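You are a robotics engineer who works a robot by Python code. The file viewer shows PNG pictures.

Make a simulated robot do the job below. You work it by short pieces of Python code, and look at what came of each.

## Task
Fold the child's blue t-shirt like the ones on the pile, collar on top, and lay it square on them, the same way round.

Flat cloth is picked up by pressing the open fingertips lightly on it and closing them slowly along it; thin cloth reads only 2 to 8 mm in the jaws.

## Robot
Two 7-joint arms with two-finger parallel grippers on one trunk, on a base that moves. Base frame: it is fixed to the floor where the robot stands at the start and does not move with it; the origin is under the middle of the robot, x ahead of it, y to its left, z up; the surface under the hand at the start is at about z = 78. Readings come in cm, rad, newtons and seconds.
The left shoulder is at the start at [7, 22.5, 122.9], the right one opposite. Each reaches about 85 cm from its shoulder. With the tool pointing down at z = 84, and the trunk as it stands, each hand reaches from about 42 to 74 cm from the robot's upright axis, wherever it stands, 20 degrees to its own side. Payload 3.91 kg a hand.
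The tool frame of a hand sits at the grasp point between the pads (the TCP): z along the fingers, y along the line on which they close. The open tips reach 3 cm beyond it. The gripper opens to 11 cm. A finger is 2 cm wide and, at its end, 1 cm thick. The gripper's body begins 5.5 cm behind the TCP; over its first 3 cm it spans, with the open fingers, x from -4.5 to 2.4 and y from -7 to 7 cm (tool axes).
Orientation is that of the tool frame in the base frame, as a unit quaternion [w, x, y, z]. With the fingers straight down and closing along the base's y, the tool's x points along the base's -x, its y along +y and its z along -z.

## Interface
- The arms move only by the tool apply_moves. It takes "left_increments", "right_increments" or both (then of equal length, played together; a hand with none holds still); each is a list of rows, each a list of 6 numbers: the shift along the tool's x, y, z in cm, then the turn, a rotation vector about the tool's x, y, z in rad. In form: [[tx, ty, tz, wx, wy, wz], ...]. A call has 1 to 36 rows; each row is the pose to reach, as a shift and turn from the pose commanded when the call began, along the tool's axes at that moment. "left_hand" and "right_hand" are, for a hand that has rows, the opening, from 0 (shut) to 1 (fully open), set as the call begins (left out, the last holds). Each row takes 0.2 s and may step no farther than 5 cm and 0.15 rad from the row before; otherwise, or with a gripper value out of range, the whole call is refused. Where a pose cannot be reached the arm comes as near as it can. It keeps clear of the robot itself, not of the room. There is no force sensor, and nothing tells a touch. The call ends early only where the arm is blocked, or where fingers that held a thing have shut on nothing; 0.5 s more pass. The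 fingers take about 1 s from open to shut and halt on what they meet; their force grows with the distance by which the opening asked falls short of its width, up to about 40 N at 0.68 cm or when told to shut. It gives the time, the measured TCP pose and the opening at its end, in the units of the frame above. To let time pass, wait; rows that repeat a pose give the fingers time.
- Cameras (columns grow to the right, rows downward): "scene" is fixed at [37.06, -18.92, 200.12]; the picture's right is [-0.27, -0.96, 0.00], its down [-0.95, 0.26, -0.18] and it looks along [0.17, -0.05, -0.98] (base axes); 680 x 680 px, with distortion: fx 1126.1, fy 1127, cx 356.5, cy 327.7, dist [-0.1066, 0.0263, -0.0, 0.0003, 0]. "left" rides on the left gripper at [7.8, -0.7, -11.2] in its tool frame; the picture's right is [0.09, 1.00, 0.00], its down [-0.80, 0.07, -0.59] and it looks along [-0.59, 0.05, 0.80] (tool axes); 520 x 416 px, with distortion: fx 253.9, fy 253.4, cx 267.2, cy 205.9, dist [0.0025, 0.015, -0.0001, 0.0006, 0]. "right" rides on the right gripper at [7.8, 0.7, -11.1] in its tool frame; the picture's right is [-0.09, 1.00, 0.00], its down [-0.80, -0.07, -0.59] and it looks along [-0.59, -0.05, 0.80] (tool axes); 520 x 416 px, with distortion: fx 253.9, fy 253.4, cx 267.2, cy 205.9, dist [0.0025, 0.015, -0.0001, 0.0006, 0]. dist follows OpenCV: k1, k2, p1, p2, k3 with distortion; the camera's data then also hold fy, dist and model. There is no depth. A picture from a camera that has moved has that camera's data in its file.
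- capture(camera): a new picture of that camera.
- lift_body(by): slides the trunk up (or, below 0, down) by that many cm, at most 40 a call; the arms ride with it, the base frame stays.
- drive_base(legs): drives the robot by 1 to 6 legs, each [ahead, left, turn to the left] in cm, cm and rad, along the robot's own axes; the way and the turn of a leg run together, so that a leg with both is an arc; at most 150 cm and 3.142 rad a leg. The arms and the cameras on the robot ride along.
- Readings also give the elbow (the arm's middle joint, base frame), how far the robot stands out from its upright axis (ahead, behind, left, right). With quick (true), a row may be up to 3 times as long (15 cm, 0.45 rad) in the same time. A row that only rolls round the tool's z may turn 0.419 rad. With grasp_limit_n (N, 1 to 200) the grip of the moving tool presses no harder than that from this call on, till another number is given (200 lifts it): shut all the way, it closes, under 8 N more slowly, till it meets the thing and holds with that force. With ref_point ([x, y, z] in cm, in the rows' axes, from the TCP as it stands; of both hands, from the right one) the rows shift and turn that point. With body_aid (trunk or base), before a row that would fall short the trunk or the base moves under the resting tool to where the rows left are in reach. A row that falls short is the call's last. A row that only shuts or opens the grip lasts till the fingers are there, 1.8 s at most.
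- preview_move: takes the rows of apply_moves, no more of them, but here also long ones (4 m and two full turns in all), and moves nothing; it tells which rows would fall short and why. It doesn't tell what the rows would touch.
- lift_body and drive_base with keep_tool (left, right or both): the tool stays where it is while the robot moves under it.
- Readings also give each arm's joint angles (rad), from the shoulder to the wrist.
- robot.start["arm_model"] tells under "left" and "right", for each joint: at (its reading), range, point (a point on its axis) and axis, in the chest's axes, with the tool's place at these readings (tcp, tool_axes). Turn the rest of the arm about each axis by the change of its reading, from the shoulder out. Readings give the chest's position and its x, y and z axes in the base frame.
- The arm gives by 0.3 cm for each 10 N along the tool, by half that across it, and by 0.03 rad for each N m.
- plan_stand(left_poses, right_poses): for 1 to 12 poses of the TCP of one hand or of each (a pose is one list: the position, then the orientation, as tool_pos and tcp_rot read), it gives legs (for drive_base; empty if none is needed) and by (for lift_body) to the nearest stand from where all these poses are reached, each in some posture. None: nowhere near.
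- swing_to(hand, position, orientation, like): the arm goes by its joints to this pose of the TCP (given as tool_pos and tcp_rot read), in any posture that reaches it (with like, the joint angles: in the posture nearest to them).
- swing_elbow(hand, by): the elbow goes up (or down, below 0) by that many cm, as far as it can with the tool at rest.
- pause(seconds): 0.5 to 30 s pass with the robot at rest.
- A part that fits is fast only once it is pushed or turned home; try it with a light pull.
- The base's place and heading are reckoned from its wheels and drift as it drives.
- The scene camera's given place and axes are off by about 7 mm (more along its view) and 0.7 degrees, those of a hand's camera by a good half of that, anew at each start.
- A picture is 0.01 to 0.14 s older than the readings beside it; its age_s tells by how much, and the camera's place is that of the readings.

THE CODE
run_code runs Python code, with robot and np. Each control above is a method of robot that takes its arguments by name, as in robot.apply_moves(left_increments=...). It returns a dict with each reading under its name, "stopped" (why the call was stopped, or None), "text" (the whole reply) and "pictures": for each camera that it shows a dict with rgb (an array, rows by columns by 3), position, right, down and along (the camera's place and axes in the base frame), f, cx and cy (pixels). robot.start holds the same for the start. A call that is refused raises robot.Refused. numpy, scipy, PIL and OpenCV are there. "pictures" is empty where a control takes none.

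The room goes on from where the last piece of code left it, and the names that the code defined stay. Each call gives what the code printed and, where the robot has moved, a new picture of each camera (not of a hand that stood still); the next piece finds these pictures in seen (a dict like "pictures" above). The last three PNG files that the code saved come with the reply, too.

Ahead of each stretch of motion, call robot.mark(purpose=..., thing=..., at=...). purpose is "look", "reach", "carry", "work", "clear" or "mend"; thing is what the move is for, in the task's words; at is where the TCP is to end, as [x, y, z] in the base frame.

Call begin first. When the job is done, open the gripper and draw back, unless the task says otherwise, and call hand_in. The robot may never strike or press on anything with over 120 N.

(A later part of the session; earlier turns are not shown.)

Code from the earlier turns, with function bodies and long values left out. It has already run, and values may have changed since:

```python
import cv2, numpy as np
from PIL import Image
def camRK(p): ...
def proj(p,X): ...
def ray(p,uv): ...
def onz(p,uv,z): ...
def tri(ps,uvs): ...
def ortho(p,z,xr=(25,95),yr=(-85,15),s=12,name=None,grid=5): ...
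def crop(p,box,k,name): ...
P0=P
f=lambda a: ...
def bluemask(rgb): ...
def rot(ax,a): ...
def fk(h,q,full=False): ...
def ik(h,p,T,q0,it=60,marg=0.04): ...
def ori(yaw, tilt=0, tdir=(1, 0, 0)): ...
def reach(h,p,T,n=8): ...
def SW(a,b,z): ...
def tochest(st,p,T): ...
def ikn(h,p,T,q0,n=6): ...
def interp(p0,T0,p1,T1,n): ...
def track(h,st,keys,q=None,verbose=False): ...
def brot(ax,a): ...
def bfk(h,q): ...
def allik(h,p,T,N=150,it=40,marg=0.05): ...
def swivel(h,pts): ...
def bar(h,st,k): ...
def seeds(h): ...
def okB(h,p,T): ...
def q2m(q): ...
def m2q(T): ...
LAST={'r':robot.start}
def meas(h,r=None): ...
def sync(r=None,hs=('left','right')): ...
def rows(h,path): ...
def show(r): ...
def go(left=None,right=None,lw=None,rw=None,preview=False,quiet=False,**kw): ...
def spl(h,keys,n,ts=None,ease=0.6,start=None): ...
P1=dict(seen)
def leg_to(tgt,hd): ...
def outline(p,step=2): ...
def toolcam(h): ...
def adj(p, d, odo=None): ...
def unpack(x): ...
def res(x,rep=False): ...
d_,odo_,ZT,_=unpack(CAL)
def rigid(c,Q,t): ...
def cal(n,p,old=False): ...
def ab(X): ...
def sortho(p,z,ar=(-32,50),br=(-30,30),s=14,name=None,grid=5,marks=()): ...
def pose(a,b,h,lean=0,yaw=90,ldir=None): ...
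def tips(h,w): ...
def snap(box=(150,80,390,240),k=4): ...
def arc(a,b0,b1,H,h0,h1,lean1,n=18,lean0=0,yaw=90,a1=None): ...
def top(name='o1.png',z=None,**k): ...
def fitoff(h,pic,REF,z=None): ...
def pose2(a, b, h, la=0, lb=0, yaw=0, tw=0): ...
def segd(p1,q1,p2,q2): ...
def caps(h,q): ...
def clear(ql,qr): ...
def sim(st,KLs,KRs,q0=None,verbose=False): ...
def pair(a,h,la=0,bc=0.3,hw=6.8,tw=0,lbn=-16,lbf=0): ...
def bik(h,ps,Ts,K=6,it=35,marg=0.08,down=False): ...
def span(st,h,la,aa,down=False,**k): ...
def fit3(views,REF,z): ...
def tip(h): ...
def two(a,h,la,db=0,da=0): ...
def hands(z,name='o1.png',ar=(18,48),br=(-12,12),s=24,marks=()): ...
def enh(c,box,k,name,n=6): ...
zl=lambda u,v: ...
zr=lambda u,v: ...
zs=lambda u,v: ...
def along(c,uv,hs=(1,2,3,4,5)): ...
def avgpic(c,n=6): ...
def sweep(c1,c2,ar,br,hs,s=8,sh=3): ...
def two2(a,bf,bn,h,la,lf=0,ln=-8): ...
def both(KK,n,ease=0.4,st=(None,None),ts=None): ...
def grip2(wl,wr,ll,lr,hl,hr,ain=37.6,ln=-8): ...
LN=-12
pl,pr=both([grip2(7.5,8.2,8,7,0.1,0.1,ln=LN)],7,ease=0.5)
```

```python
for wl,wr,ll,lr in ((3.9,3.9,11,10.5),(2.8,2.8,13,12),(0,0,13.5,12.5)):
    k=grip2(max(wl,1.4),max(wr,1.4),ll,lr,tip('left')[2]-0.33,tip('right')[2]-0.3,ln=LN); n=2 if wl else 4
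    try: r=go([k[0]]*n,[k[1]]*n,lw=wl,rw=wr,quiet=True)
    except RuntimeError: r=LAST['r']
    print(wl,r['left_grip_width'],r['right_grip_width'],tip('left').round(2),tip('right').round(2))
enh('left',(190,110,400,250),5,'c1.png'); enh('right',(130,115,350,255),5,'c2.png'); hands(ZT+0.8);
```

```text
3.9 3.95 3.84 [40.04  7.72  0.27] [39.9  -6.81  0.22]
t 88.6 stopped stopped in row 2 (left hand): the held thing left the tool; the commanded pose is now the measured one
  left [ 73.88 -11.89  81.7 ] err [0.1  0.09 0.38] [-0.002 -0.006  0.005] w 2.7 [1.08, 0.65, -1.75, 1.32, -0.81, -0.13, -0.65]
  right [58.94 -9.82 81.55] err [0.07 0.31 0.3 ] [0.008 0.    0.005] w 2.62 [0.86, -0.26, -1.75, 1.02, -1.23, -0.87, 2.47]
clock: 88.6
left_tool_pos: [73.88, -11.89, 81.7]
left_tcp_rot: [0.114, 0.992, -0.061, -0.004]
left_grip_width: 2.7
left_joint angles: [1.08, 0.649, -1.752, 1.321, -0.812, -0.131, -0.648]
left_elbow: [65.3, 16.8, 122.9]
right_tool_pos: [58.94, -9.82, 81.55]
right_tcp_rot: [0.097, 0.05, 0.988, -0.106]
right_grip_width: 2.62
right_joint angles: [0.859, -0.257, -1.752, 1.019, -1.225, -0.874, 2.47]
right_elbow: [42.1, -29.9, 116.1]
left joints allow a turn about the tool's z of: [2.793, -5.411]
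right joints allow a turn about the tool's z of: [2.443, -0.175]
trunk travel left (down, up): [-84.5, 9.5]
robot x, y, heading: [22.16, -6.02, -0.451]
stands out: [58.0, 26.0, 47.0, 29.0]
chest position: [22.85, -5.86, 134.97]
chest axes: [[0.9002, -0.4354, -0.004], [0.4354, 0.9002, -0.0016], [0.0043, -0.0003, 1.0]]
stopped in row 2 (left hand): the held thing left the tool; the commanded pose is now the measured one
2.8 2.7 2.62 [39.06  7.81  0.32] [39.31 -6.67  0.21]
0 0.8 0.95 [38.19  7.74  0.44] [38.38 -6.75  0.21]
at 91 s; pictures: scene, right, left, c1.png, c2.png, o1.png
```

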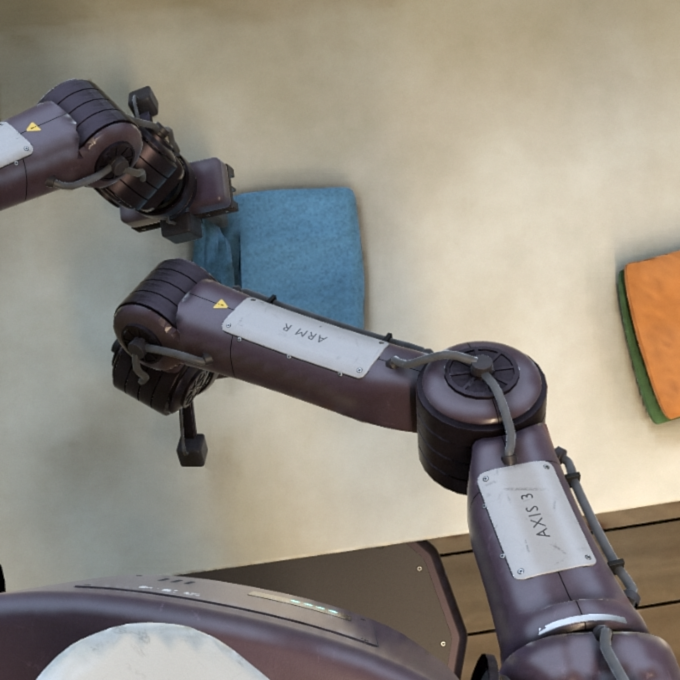

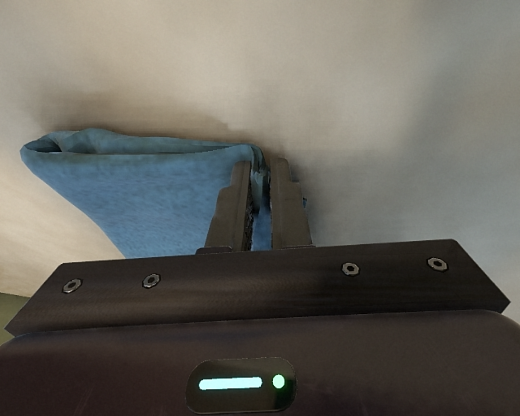

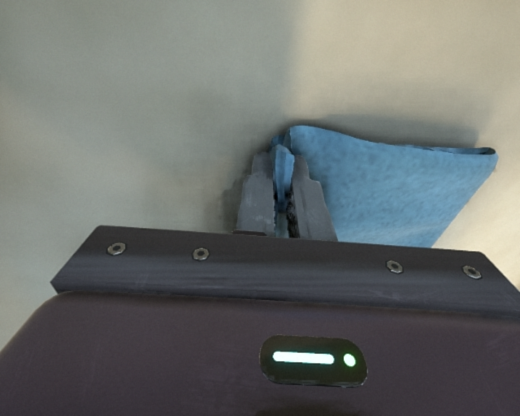

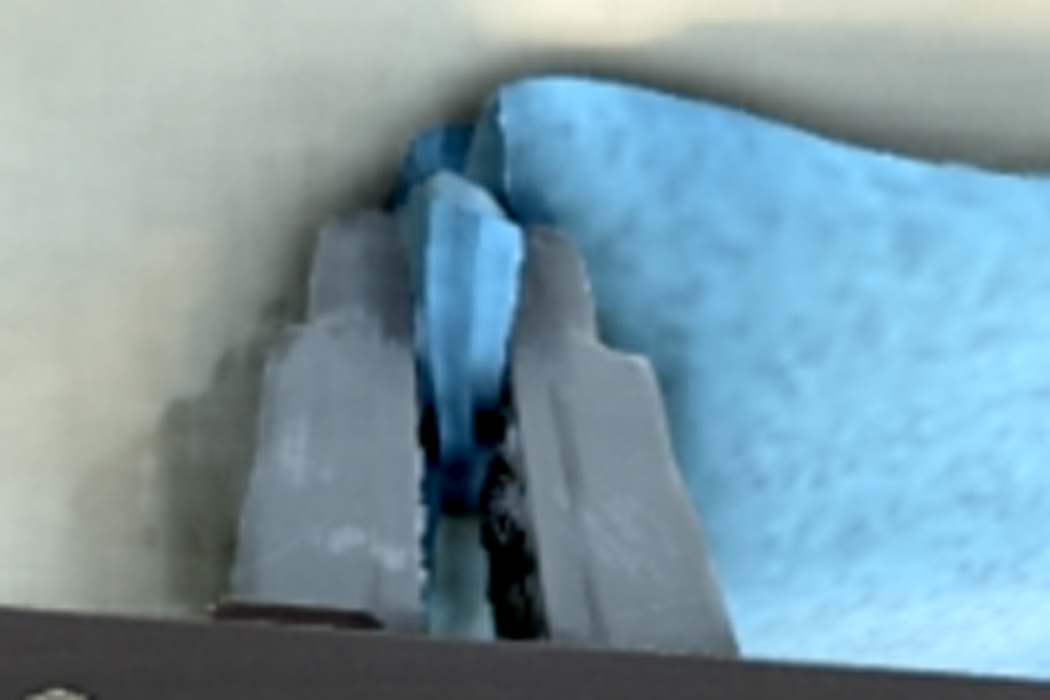

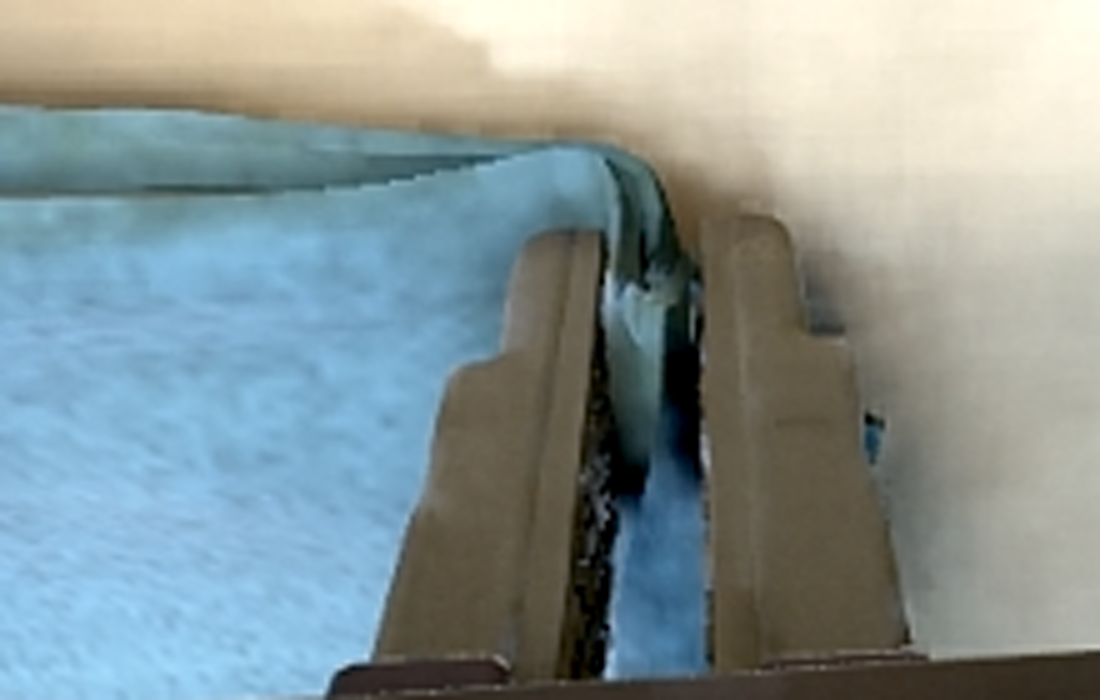

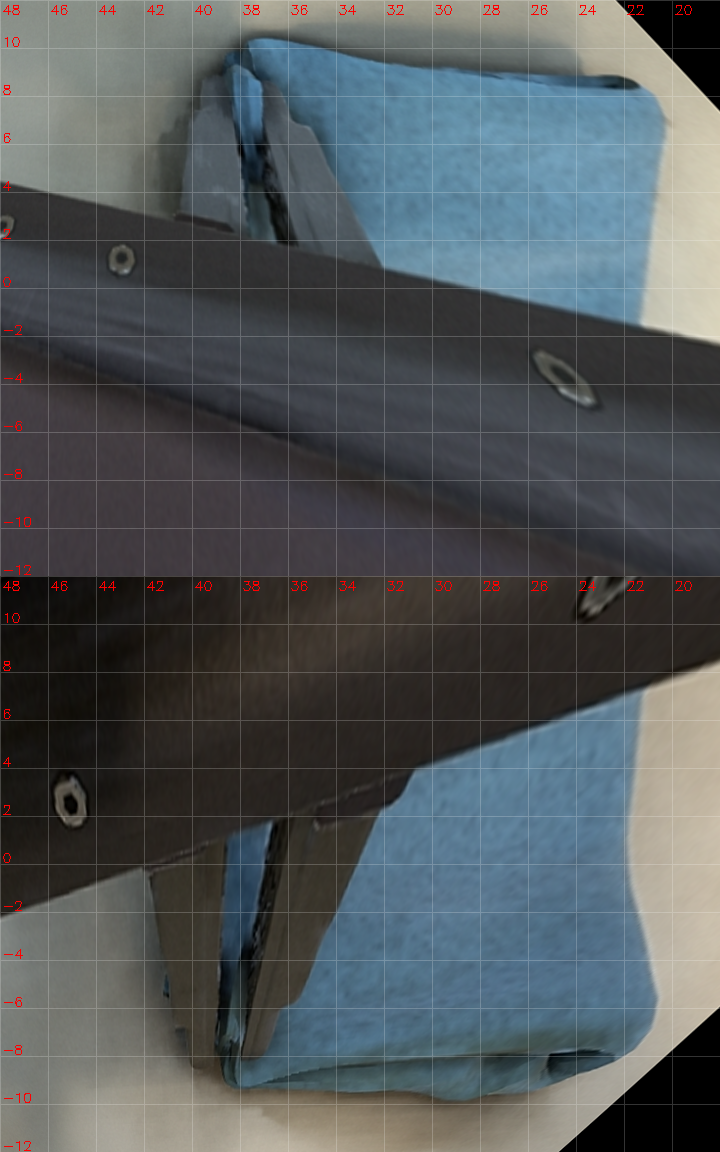

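```python
def two3(a,h,la,bc=0.5,tw=0,hw=7.2,ln=None):
    s,c=np.sin(np.radians(tw)),np.cos(np.radians(tw))
    return pose2(a+hw*s,bc+hw*c,h,la,0,180,tw),pose2(a-hw*s,bc-hw*c,h,la,LN if ln is None else ln,0,tw)
pl,pr=both([two3(38.3,4,7),two3(38.6,10,0)],8,ease=0.5)
a,b=both([two3(41.5,24,-15)],10,st=(pl[-1],pr[-1]))
r=go(pl+a,pr+b,preview=True)
r=go(pl,pr,preview=True)
if 'every row is in reach' in r['text']:
    robot.mark(purpose="carry",thing="folded blue t-shirt",at=two3(-21.5,6,-15,bc=-11)[0][0].tolist())
    go(pl,pr); snap(box=(110,60,430,250),k=3)
```

```text
every row is in reach
every row is in reach
t 92.7 stopped None
  left [ 73.71 -12.92  91.39] err [ 0.06  0.09 -0.07] [ 0.002 -0.004  0.001] w 0.72 [1.28, 0.57, -1.7, 1.44, -1.25, -0.21, -0.39]
  right [ 58.7  -11.08  91.36] err [-0.05  0.02 -0.03] [-0.003 -0.003  0.002] w 0.91 [0.98, -0.03, -1.57, 1.49, -1.42, -0.78, 2.68]
at 93 s; pictures: scene, right, left, hands.png
```

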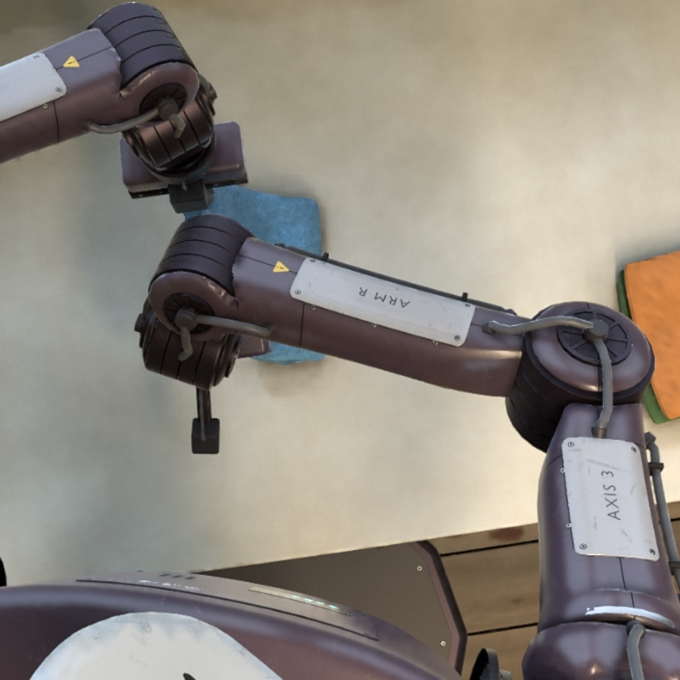

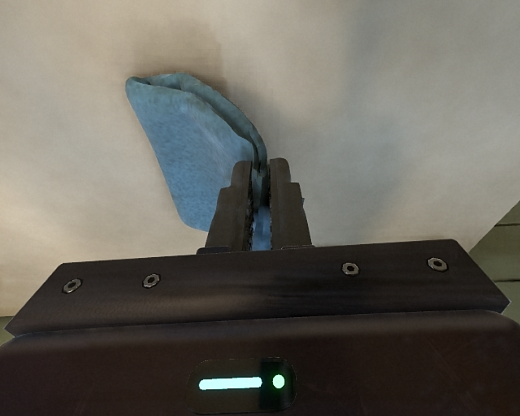

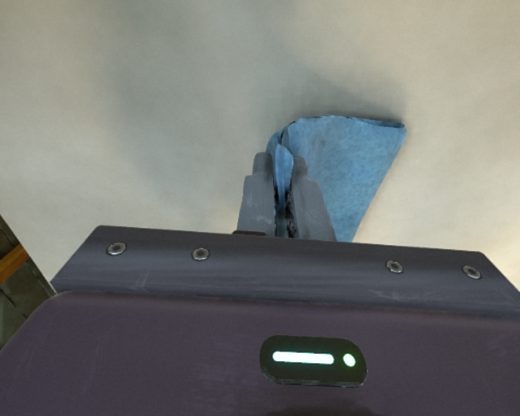

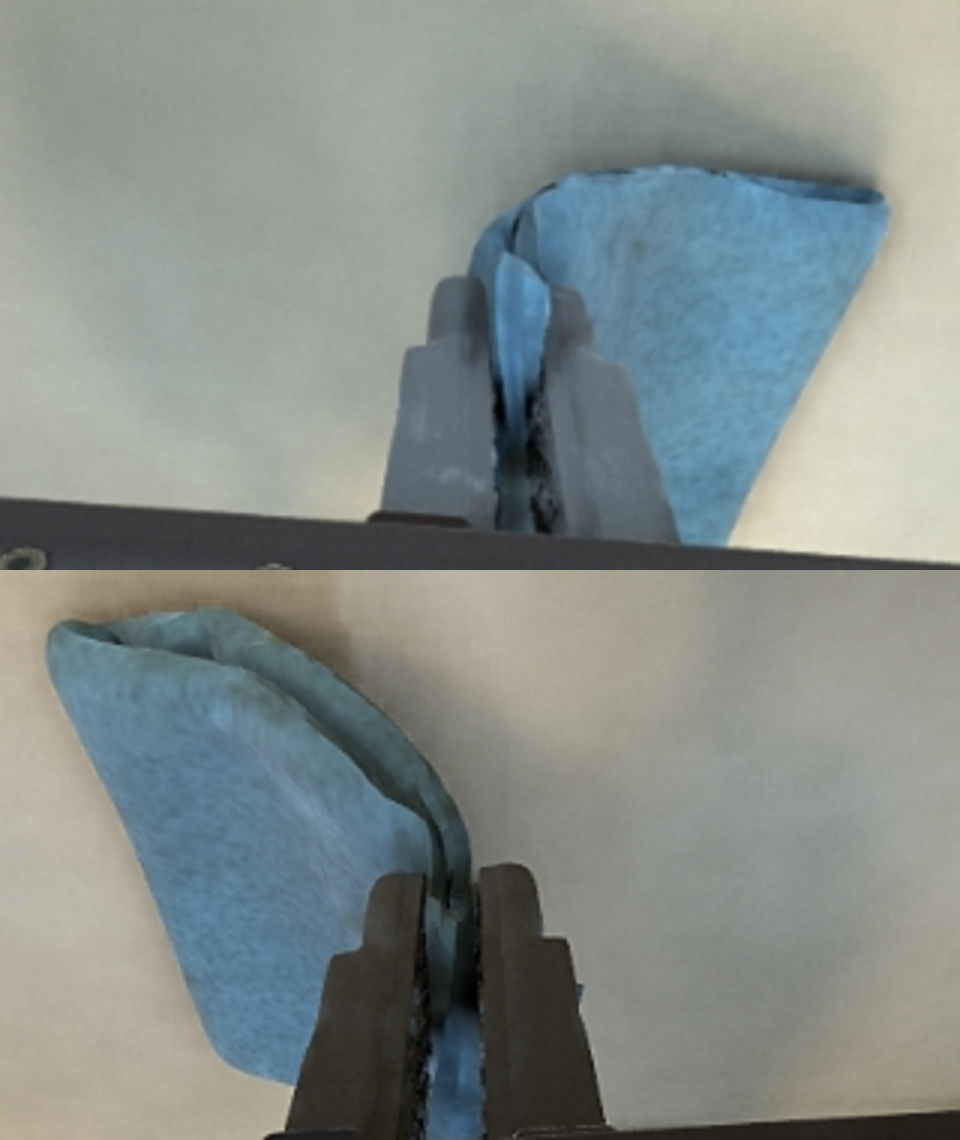

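```python
pl,pr=both([two3(41.3,24,-15)],10,ease=0.6)
r=go(pl,pr,preview=True)
if 'every row is in reach' in r['text']:
    r=go(pl,pr); snap(box=(110,60,430,250),k=3); print(tip('left'),tip('right'))
    print(onz(cal('scene',P0['scene']),[(679,679),(679,540),(500,679)],0).round(0))
```

```text
every row is in reach
t 95.3 stopped None
  left [ 73.88 -11.04 105.23] err [-0.01  0.06 -0.13] [ 0.001 -0.002  0.002] w 0.72 [1.88, 0.38, -2.15, 1.6, -1.37, 0.25, -0.11]
  right [ 58.93  -9.22 105.23] err [-0.06 -0.04 -0.06] [ 0.002 -0.003  0.   ] w 0.91 [1.42, 0.1, -1.59, 1.86, -1.28, -0.33, 2.96]
[41.36078668  7.68432294 23.87319959] [41.2551084  -6.74810655 23.93850004]
[[ -3. -67.   0.]
 [ 20. -74.   0.]
 [  6. -37.   0.]]
at 96 s; pictures: scene, right, left, hands.png
```

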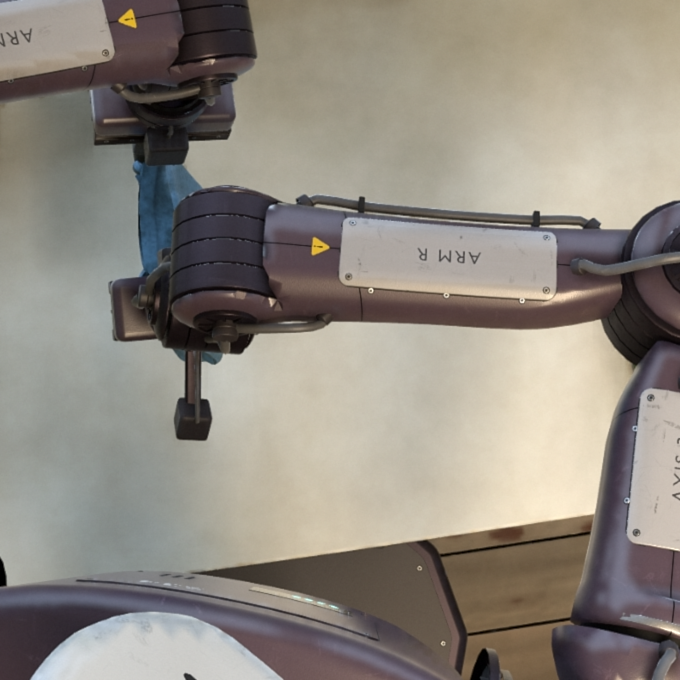

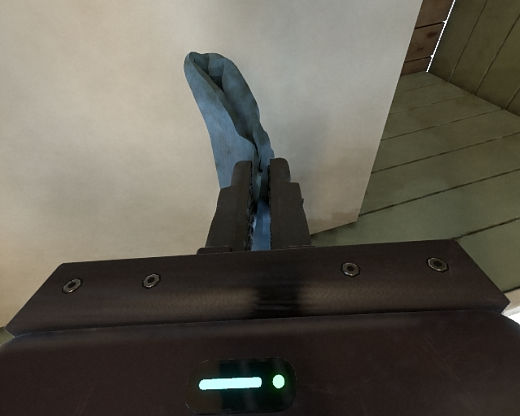

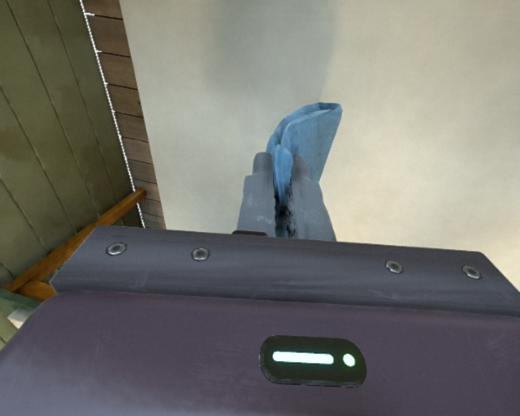

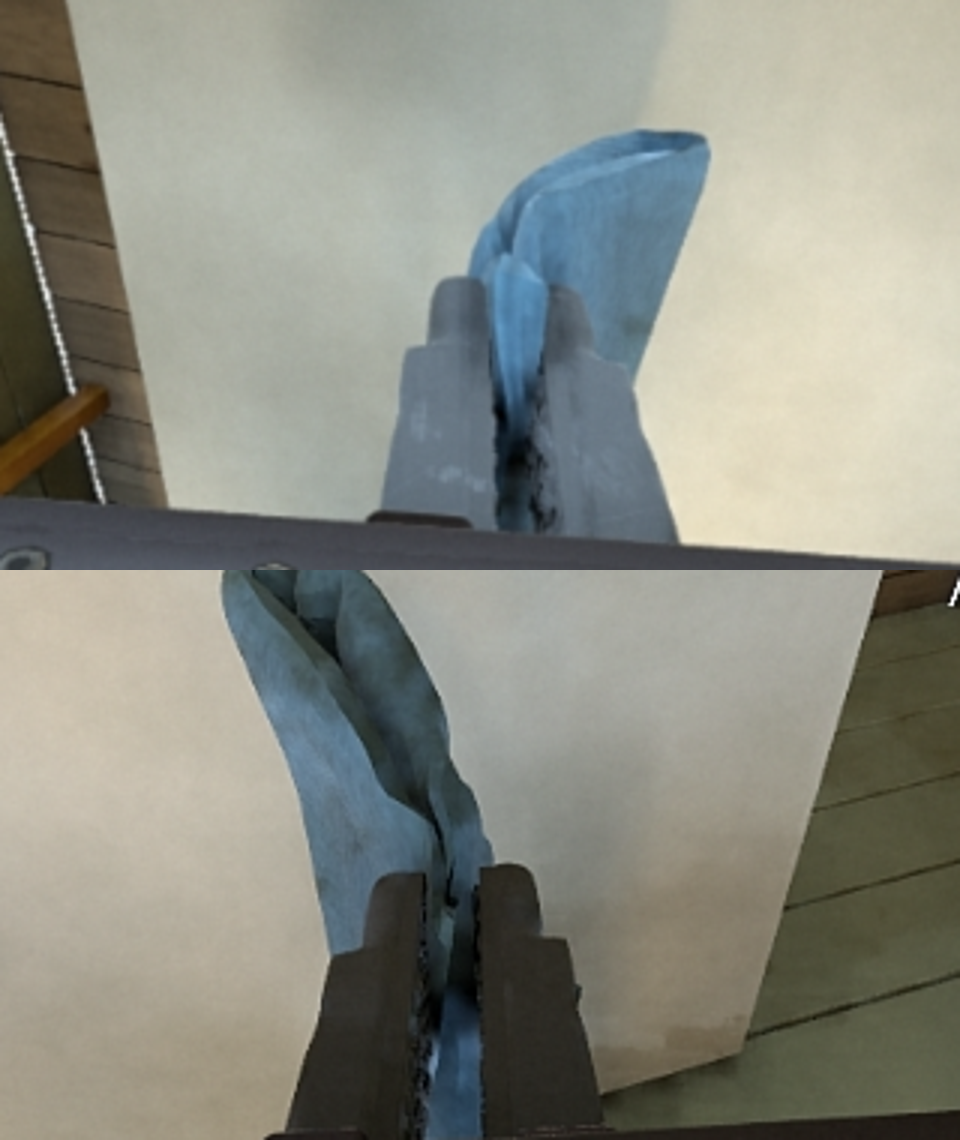

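```python
x0,y0,hd=LAST['r']['robot x, y, heading']; TW=4.5
mid=(meas('left')[0]+3*meas('left')[1][:,2]+meas('right')[0]+3*meas('right')[1][:,2])/2
Q=rot((0,0,1),np.radians(TW)); tg=SW(-3.8,-12.8,0)-Q@np.r_[mid[:2]-[x0,y0],0]
lg=leg_to(tg,hd+np.radians(TW)); print(ab(tg),lg)
robot.mark(purpose="carry",thing="folded blue t-shirt",at=two3(-3.8,24,-15,bc=-12.8,tw=TW)[0][0].tolist())
r=robot.drive_base(legs=[lg]); sync(r); print(r['text']); print(tip('left'),tip('right'))
```

```text
[[ -9.60088544 -57.21903329]] [1.2198877224709028, -50.3044081891929, 0.07853981633974483]
clock: 98.9
left_tool_pos: [54.98, -53.4, 105.24]
left_tcp_rot: [-0.131, 0.991, -0.028, 0.005]
left_grip_width: 0.72
left_joint angles: [1.883, 0.38, -2.154, 1.602, -1.37, 0.248, -0.115]
left_elbow: [47.0, -34.9, 142.7]
right_tool_pos: [39.9, -52.52, 105.24]
right_tcp_rot: [0.107, 0.042, 0.985, 0.127]
right_grip_width: 0.91
right_joint angles: [1.417, 0.093, -1.587, 1.857, -1.286, -0.328, 2.967]
right_elbow: [28.5, -87.2, 130.4]
trunk travel left (down, up): [-84.5, 9.5]
robot x, y, heading: [3.23, -52.01, -0.379]
stands out: [60.0, 26.0, 40.0, 29.0]
chest position: [3.74, -51.82, 134.99]
chest axes: [[0.9284, -0.3716, -0.0043], [0.3715, 0.9284, -0.0023], [0.0048, 0.0006, 1.0]]
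[-3.0566826  -5.74283655 23.88277623] [ -4.07175352 -20.19786733  23.94520517]
at 99 s; pictures: scene, right, left
```

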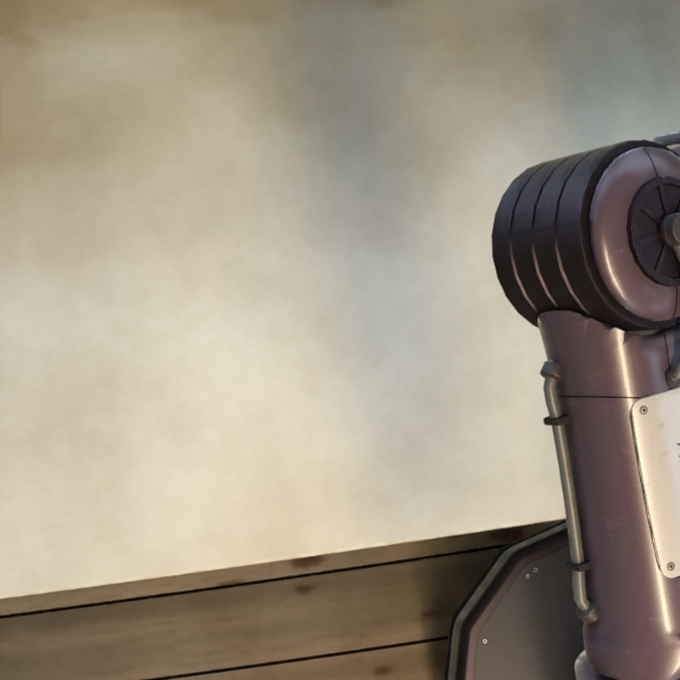

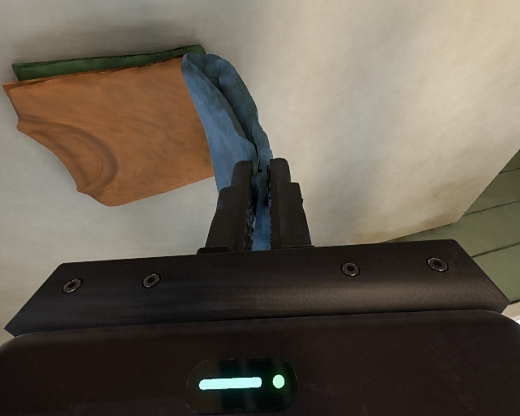

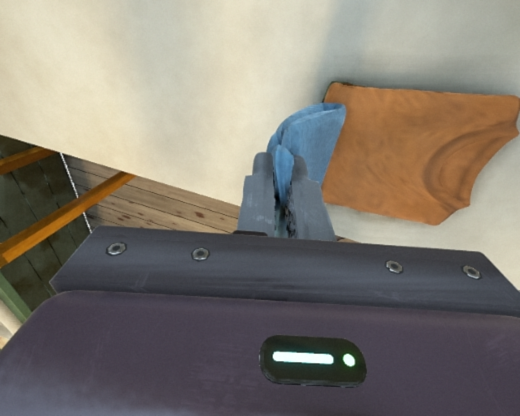

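```python
P10={c:avgpic(c) for c in('left','right')}
for c in P10: P10[c]['rgb']=P10[c]['rgb'].clip(0,255).astype(np.uint8)
cl,cr=P10['left'],P10['right']
for nm,l,r_ in (('far tip',(518,134),(77,190)),('near tip',(470,204),(17.5,128)),('near sh',(437,224),(2.5,85)),('far sh',(517,97),(110,206))):
    X,e=tri([cl,cr],[l,r_]); print(nm,ab(X).round(2),(X[2]-ZT).round(2),np.round(e,2))
PILE=[(-5.2,-4.1),(-6.5,-21.3),(-25.5,-19.9),(-24.2,-1.9),(-26.4,-5.7),(-27.3,-15.5),(-4.9,-10),(-5.2,-14)]
Image.fromarray(np.vstack([sortho(c,81.6,ar=(-30,4),br=(-25,1),s=22,grid=2,marks=PILE) for c in(cl,cr)])).save('o1.png')
print('L bottom',along(cl,(343,106),(4,5,6,7,8)),along(cl,(325,103),(4,6,8,10)))
print('R bottom',along(cr,(185,57),(4,5,6,7,8)),along(cr,(215,54),(4,6,8,10)))
crop(cl,(240,70,400,230),5,'c1.png'); crop(cr,(150,35,310,215),5,'c2.png')
```

```text
far tip [[-26.62  -5.17]] 2.29 [0.24 0.24]
near tip [[-27.63 -15.03]] 2.09 [0.27 0.27]
near sh [[-25.82 -19.56]] 2.08 [0.18 0.18]
far sh [[-23.67  -1.63]] 3.05 [0.22 0.22]
L bottom [(-7.1, -6.0, 4.0), (-7.1, -5.8, 5.0), (-7.0, -5.5, 6.0), (-7.0, -5.3, 7.0), (-6.9, -5.1, 8.0)] [(-4.9, -6.1, 4.0), (-5.0, -5.7, 6.0), (-5.0, -5.2, 8.0), (-5.0, -4.7, 10.0)]
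R bottom [(-7.3, -21.2, 4.0), (-7.3, -21.5, 5.0), (-7.3, -21.8, 6.0), (-7.3, -22.1, 7.0), (-7.3, -22.3, 8.0)] [(-4.1, -21.2, 4.0), (-4.3, -21.8, 6.0), (-4.5, -22.3, 8.0), (-4.7, -22.9, 10.0)]
at 100 s; pictures: o1.png, c1.png, c2.png
```

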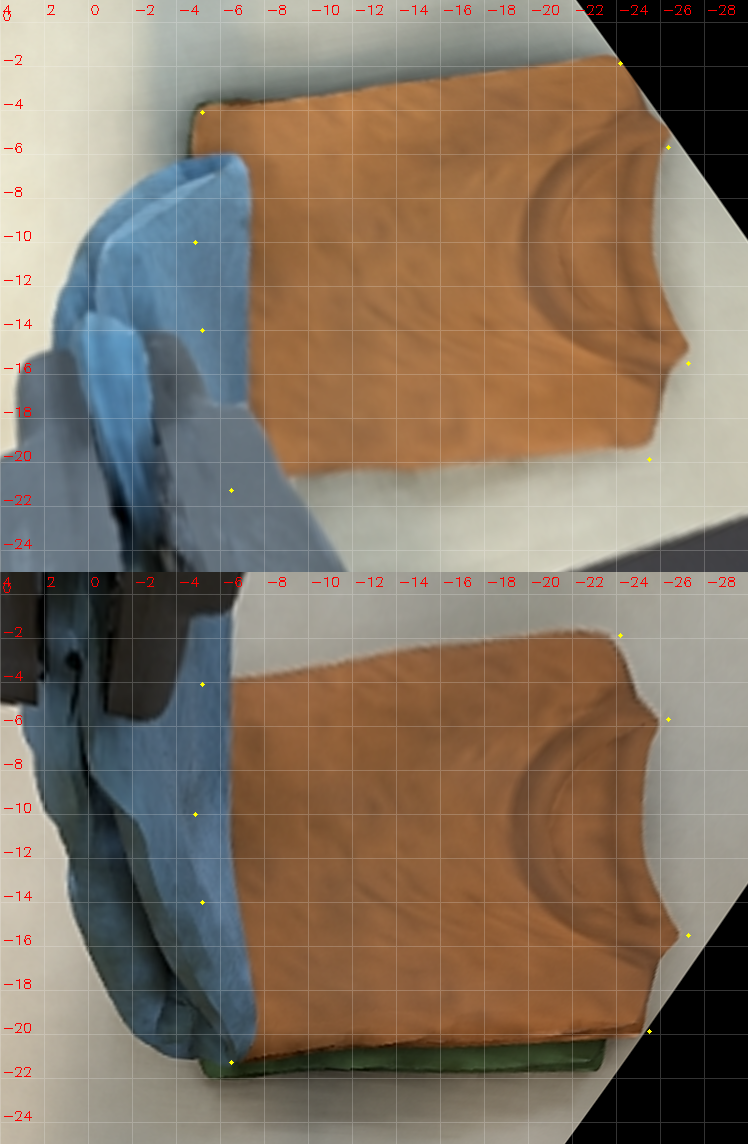

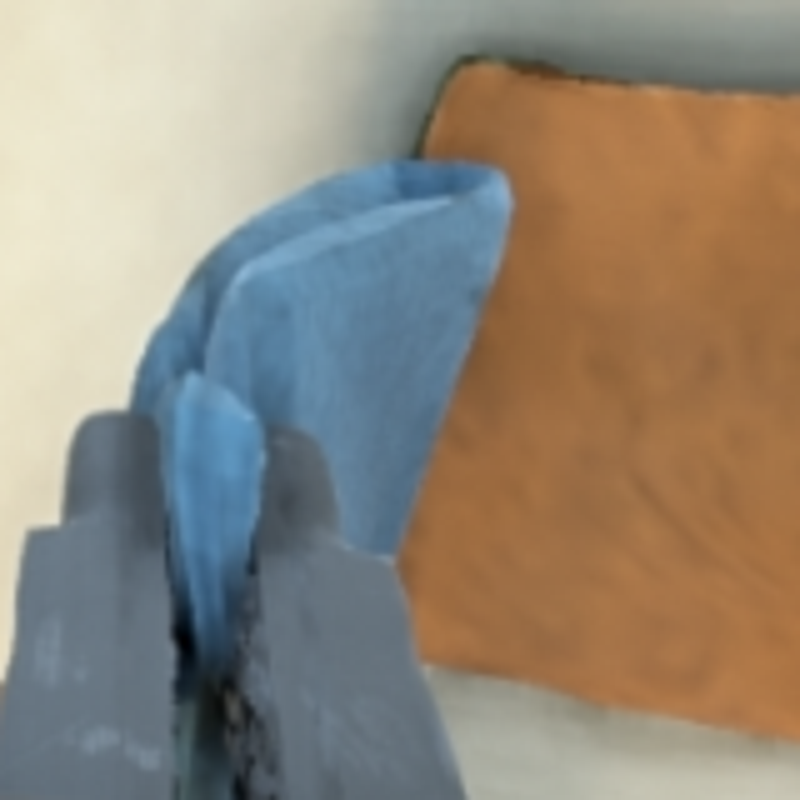

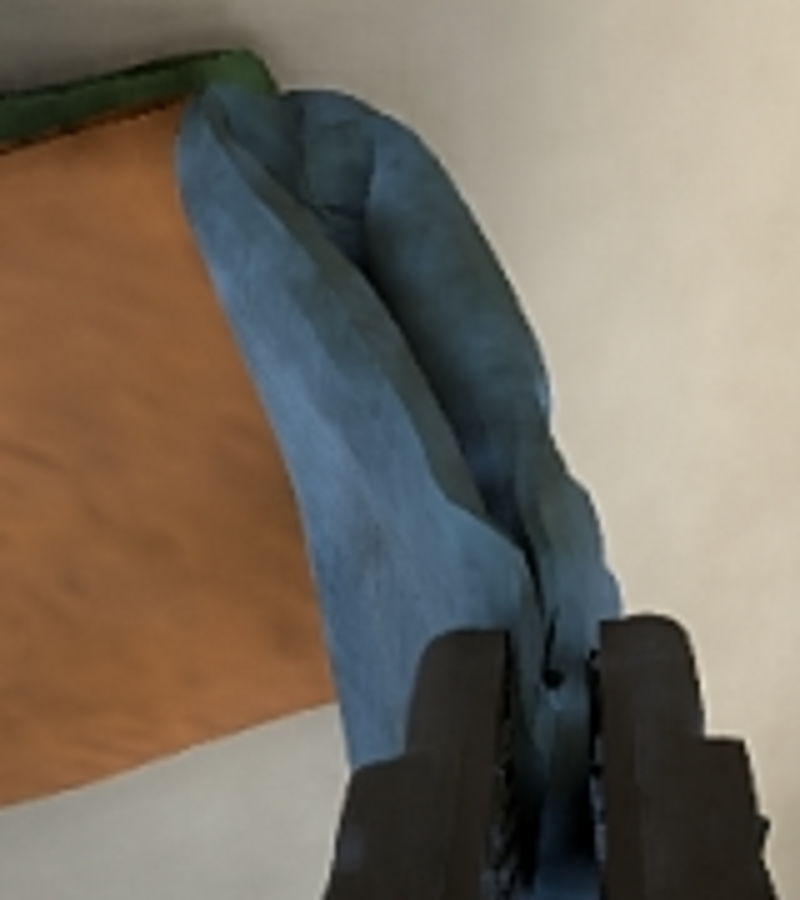

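```python
TW=5.0
def lay(a,h,la): return two3(a,h,la,bc=-12.1+(-3.2-a)*0.057,tw=TW)
pl,pr=both([lay(-3.2,20.4,-15),lay(-6.5,19.0,-16),lay(-10.5,17.0,-17),lay(-13,15.2,-17)],16,ease=0.5)
r=go(pl,pr,preview=True)
if 'every row is in reach' in r['text']:
    robot.mark(purpose="carry",thing="folded blue t-shirt",at=lay(-20.6,6.2,-25)[0][0].tolist())
    go(pl,pr); hands(ZT+4,ar=(-30,4),br=(-25,1),s=22,marks=PILE); print(tip('left'),tip('right'))
```

```text
every row is in reach
t 104.6 stopped None
  left [ 55.08 -63.01  96.57] err [-0.1  -0.1   0.04] [ 0.002 -0.004 -0.003] w 0.72 [1.65, -0.02, -2.25, 1.11, -1.29, 0.33, -0.12]
  right [ 40.14 -62.42  96.46] err [-0.03 -0.12 -0.01] [ 0.    -0.003 -0.   ] w 0.91 [1.28, 0.43, -1.73, 1.88, -1.0, -0.38, 2.56]
[-12.47292089  -4.44178203  15.24291649] [-13.75352621 -18.71571798  15.19575968]
at 105 s; pictures: scene, right, left, o1.png
```

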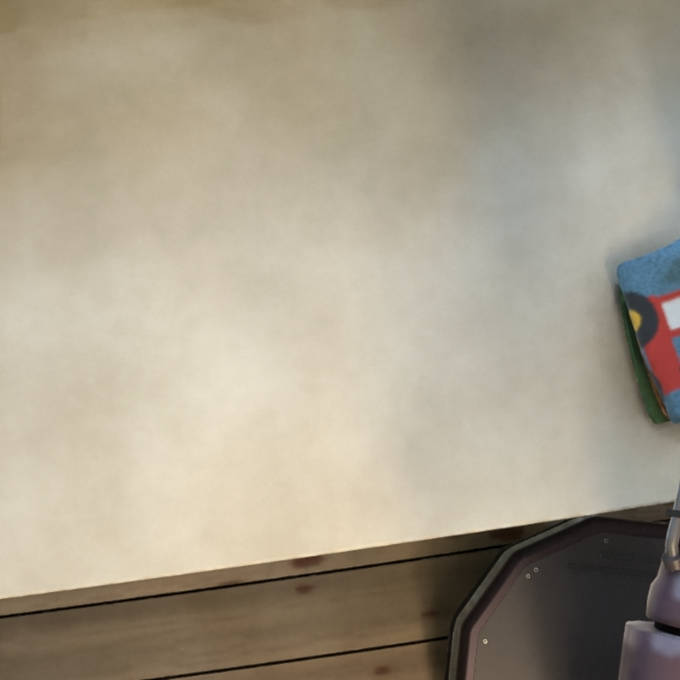

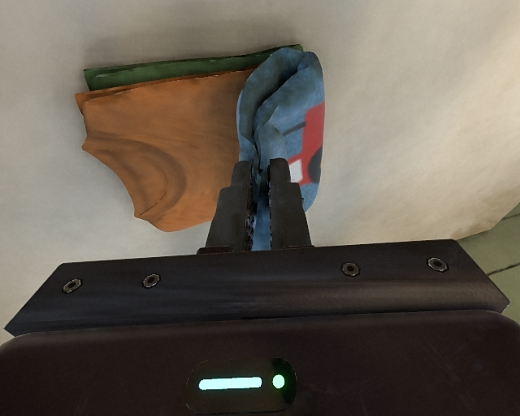

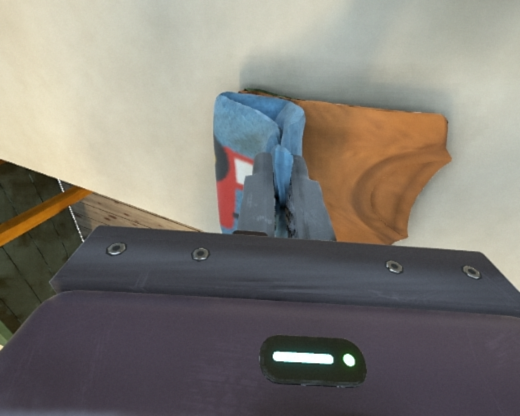

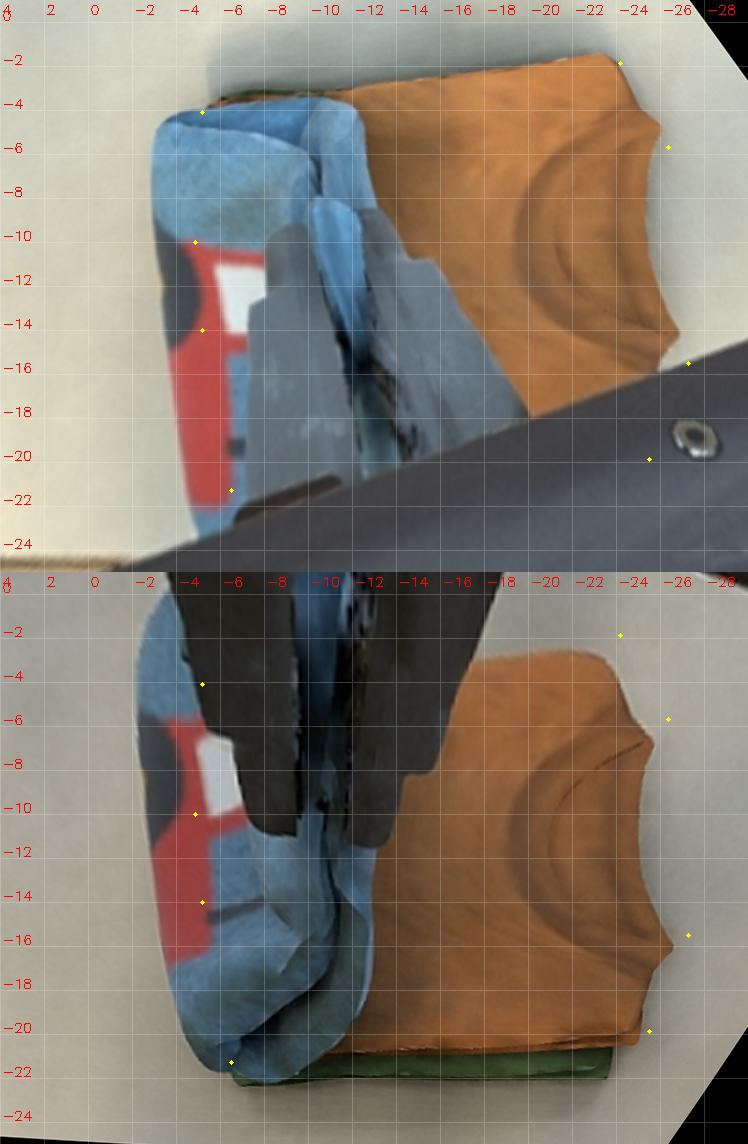

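```python
ps=avgpic('scene'); ps['rgb']=ps['rgb'].astype(np.uint8)
Image.fromarray(np.hstack([sortho(ps,ZT+5,ar=(-14,2),br=(-26,2),s=24,grid=2,marks=PILE),sortho(cal('scene',P1['scene']),81.6,ar=(-14,2),br=(-26,2),s=24,grid=2,marks=PILE)])).save('o1.png')
for la in (-25,-18,-12):
    pl,pr=both([lay(-17.5,10.8,(-17+la)/2),lay(-20.6,6.4,la)],9,ease=0.5); print(la,end=' '); go(pl,pr,preview=True)
```

```text
-25 left hand would fall short: row 5, 6, 7, 8, 9 (row 5: the arm would meet the robot's body; short by 1.0 cm and 0.017 rad; no clear posture reaches the last pose from here; it does with the base 7.1 cm ahead and -7.1 to the left; it does with the tool turned by [-0.192, -0.157, -0.07] rad about the base axes; with body_aid the robot looks for a place from which the rows are in reach)
-18 left hand would fall short: row 6, 7, 8, 9 (row 6: the arm would meet the robot's body; short by 0.5 cm and 0.0 rad; another posture of the arm reaches the last pose; with body_aid the robot looks for a place from which the rows are in reach)
-12 left hand would fall short: row 9 (row 9: the arm would meet the robot's body; short by 0.5 cm and 0.0 rad; another posture of the arm reaches the last pose; with body_aid the robot looks for a place from which the rows are in reach)
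at 105 s; pictures: scene, o1.png
```

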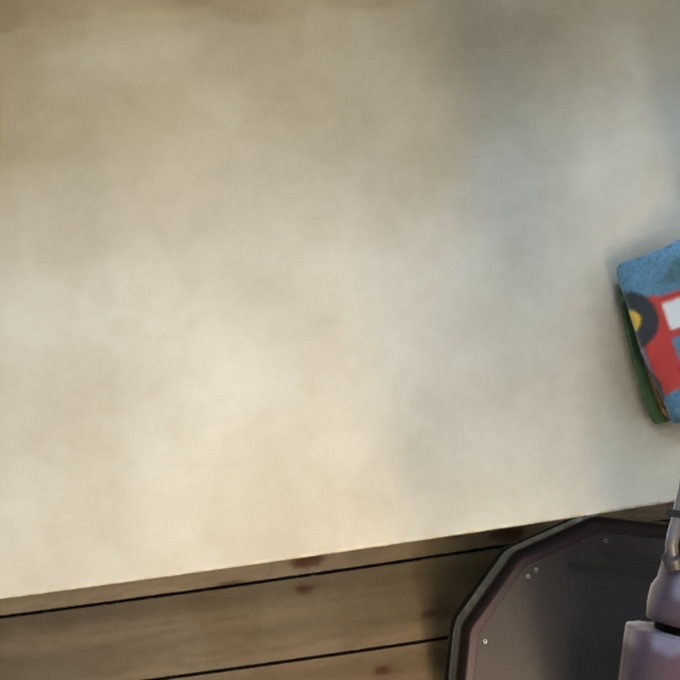

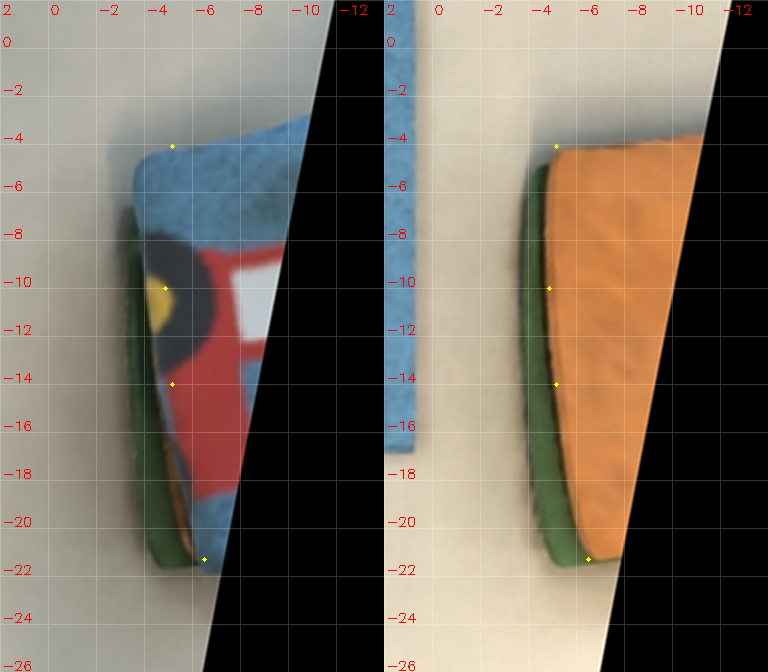

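```python
x0,y0,hd=LAST['r']['robot x, y, heading']; c=ab(np.r_[x0,y0,0])[0]
lg=leg_to(SW(c[0]-9,c[1]+2.0,0),hd); print(c,lg)
r=robot.drive_base(legs=[lg],keep_tool='both'); sync(r); print(r['text']); print(tip('left'),tip('right'))
for la in (-30,-24):
    pl,pr=both([lay(-17.5,10.8,(-17+la)/2),lay(-20.6,6.4,la)],9,ease=0.5); print(la,end=' '); go(pl,pr,preview=True)
hands(ZT+3.2,ar=(-30,4),br=(-25,1),s=22,marks=PILE);
```

```text
[ -9.04863068 -57.21021602] [4.179817476996038, -8.217610714739324, 0.0]
clock: 107.5
left_tool_pos: [55.08, -62.85, 96.55]
left_tcp_rot: [-0.148, 0.989, -0.021, 0.005]
left_grip_width: 0.72
left_joint angles: [1.73, 0.271, -2.274, 1.487, -1.223, 0.187, -0.061]
left_elbow: [48.2, -47.6, 138.4]
right_tool_pos: [40.13, -62.3, 96.51]
right_tcp_rot: [0.108, 0.035, 0.983, 0.144]
right_grip_width: 0.91
right_joint angles: [1.241, 0.152, -1.721, 1.777, -1.059, -0.464, 2.733]
right_elbow: [27.3, -97.5, 125.1]
trunk travel left (down, up): [-84.6, 9.4]
robot x, y, heading: [4.19, -61.1, -0.38]
stands out: [59.0, 26.0, 37.0, 31.0]
chest position: [4.47, -61.19, 135.08]
chest axes: [[0.9284, -0.3715, -0.0043], [0.3715, 0.9284, -0.001], [0.0043, -0.0006, 1.0]]
[-12.31984956  -4.46146031  15.22117492] [-13.641377   -18.74015171  15.24408221]
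-30 left hand would fall short: row 9 (row 9: joint 3 at its end (1 is at the shoulder); short by 0.8 cm and 0.017 rad; the last pose is in reach with the trunk moved by -10.0 cm; with body_aid the robot looks for a place from which the rows are in reach)
-24 every row is in reach
at 108 s; pictures: scene, o1.png
```

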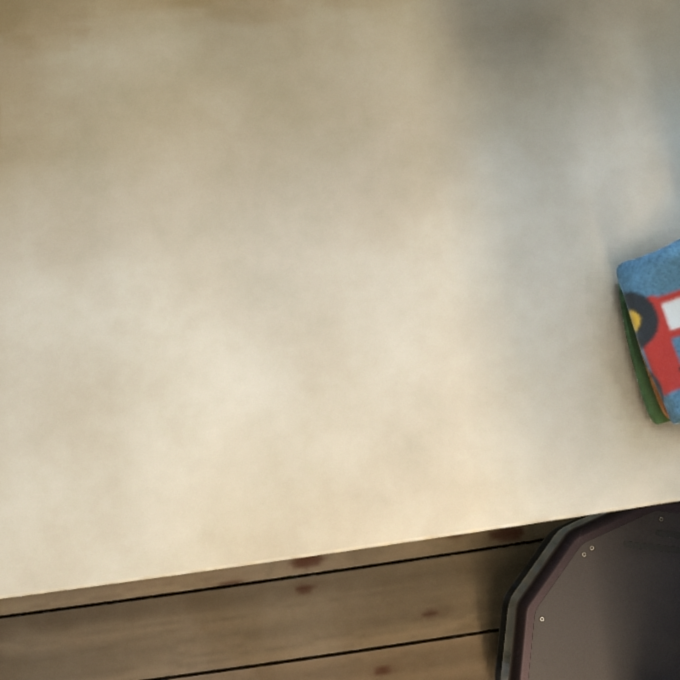

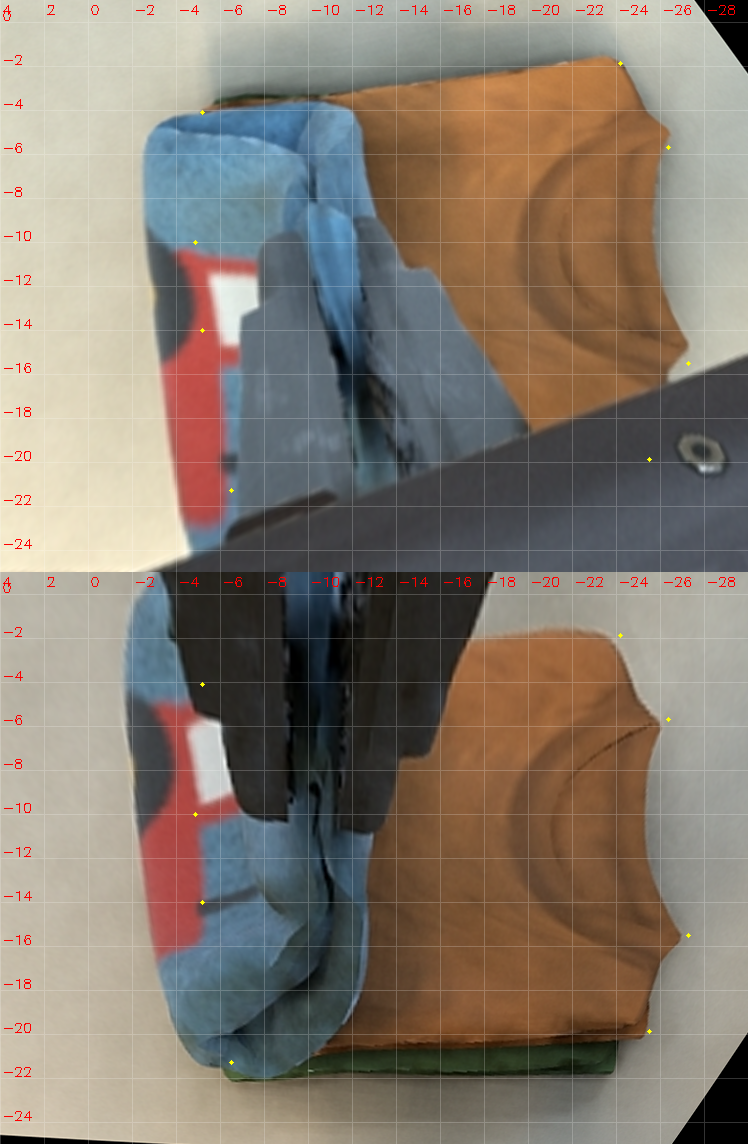

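```python
pl,pr=both([lay(-17.3,10.9,-21),lay(-20.4,6.2,-25)],10,ease=0.5)
r=go(pl,pr,preview=True)
if 'every row is in reach' in r['text']:
    robot.mark(purpose="carry",thing="folded blue t-shirt",at=pl[-1][0].tolist())
    go(pl,pr); hands(ZT+4,ar=(-32,2),br=(-25,1),s=22,marks=PILE); snap(box=(110,60,430,250),k=3); print(tip('left'),tip('right'))
```

```text
every row is in reach
t 110.0 stopped None
  left [ 54.64 -70.93  87.37] err [-0.   -0.23 -0.01] [-0.001  0.001 -0.003] w 0.72 [1.37, -0.24, -2.45, 0.71, -1.29, 0.38, -0.2]
  right [ 39.58 -70.22  87.31] err [-0.05 -0.15 -0.01] [-0.    -0.003 -0.001] w 0.87 [1.09, 0.45, -1.85, 1.72, -0.63, -0.34, 2.28]
[-20.00564299  -3.92025001   6.18978461] [-21.18227919 -18.31545252   6.19196721]
at 110 s; pictures: scene, right, left, o1.png, hands.png
```

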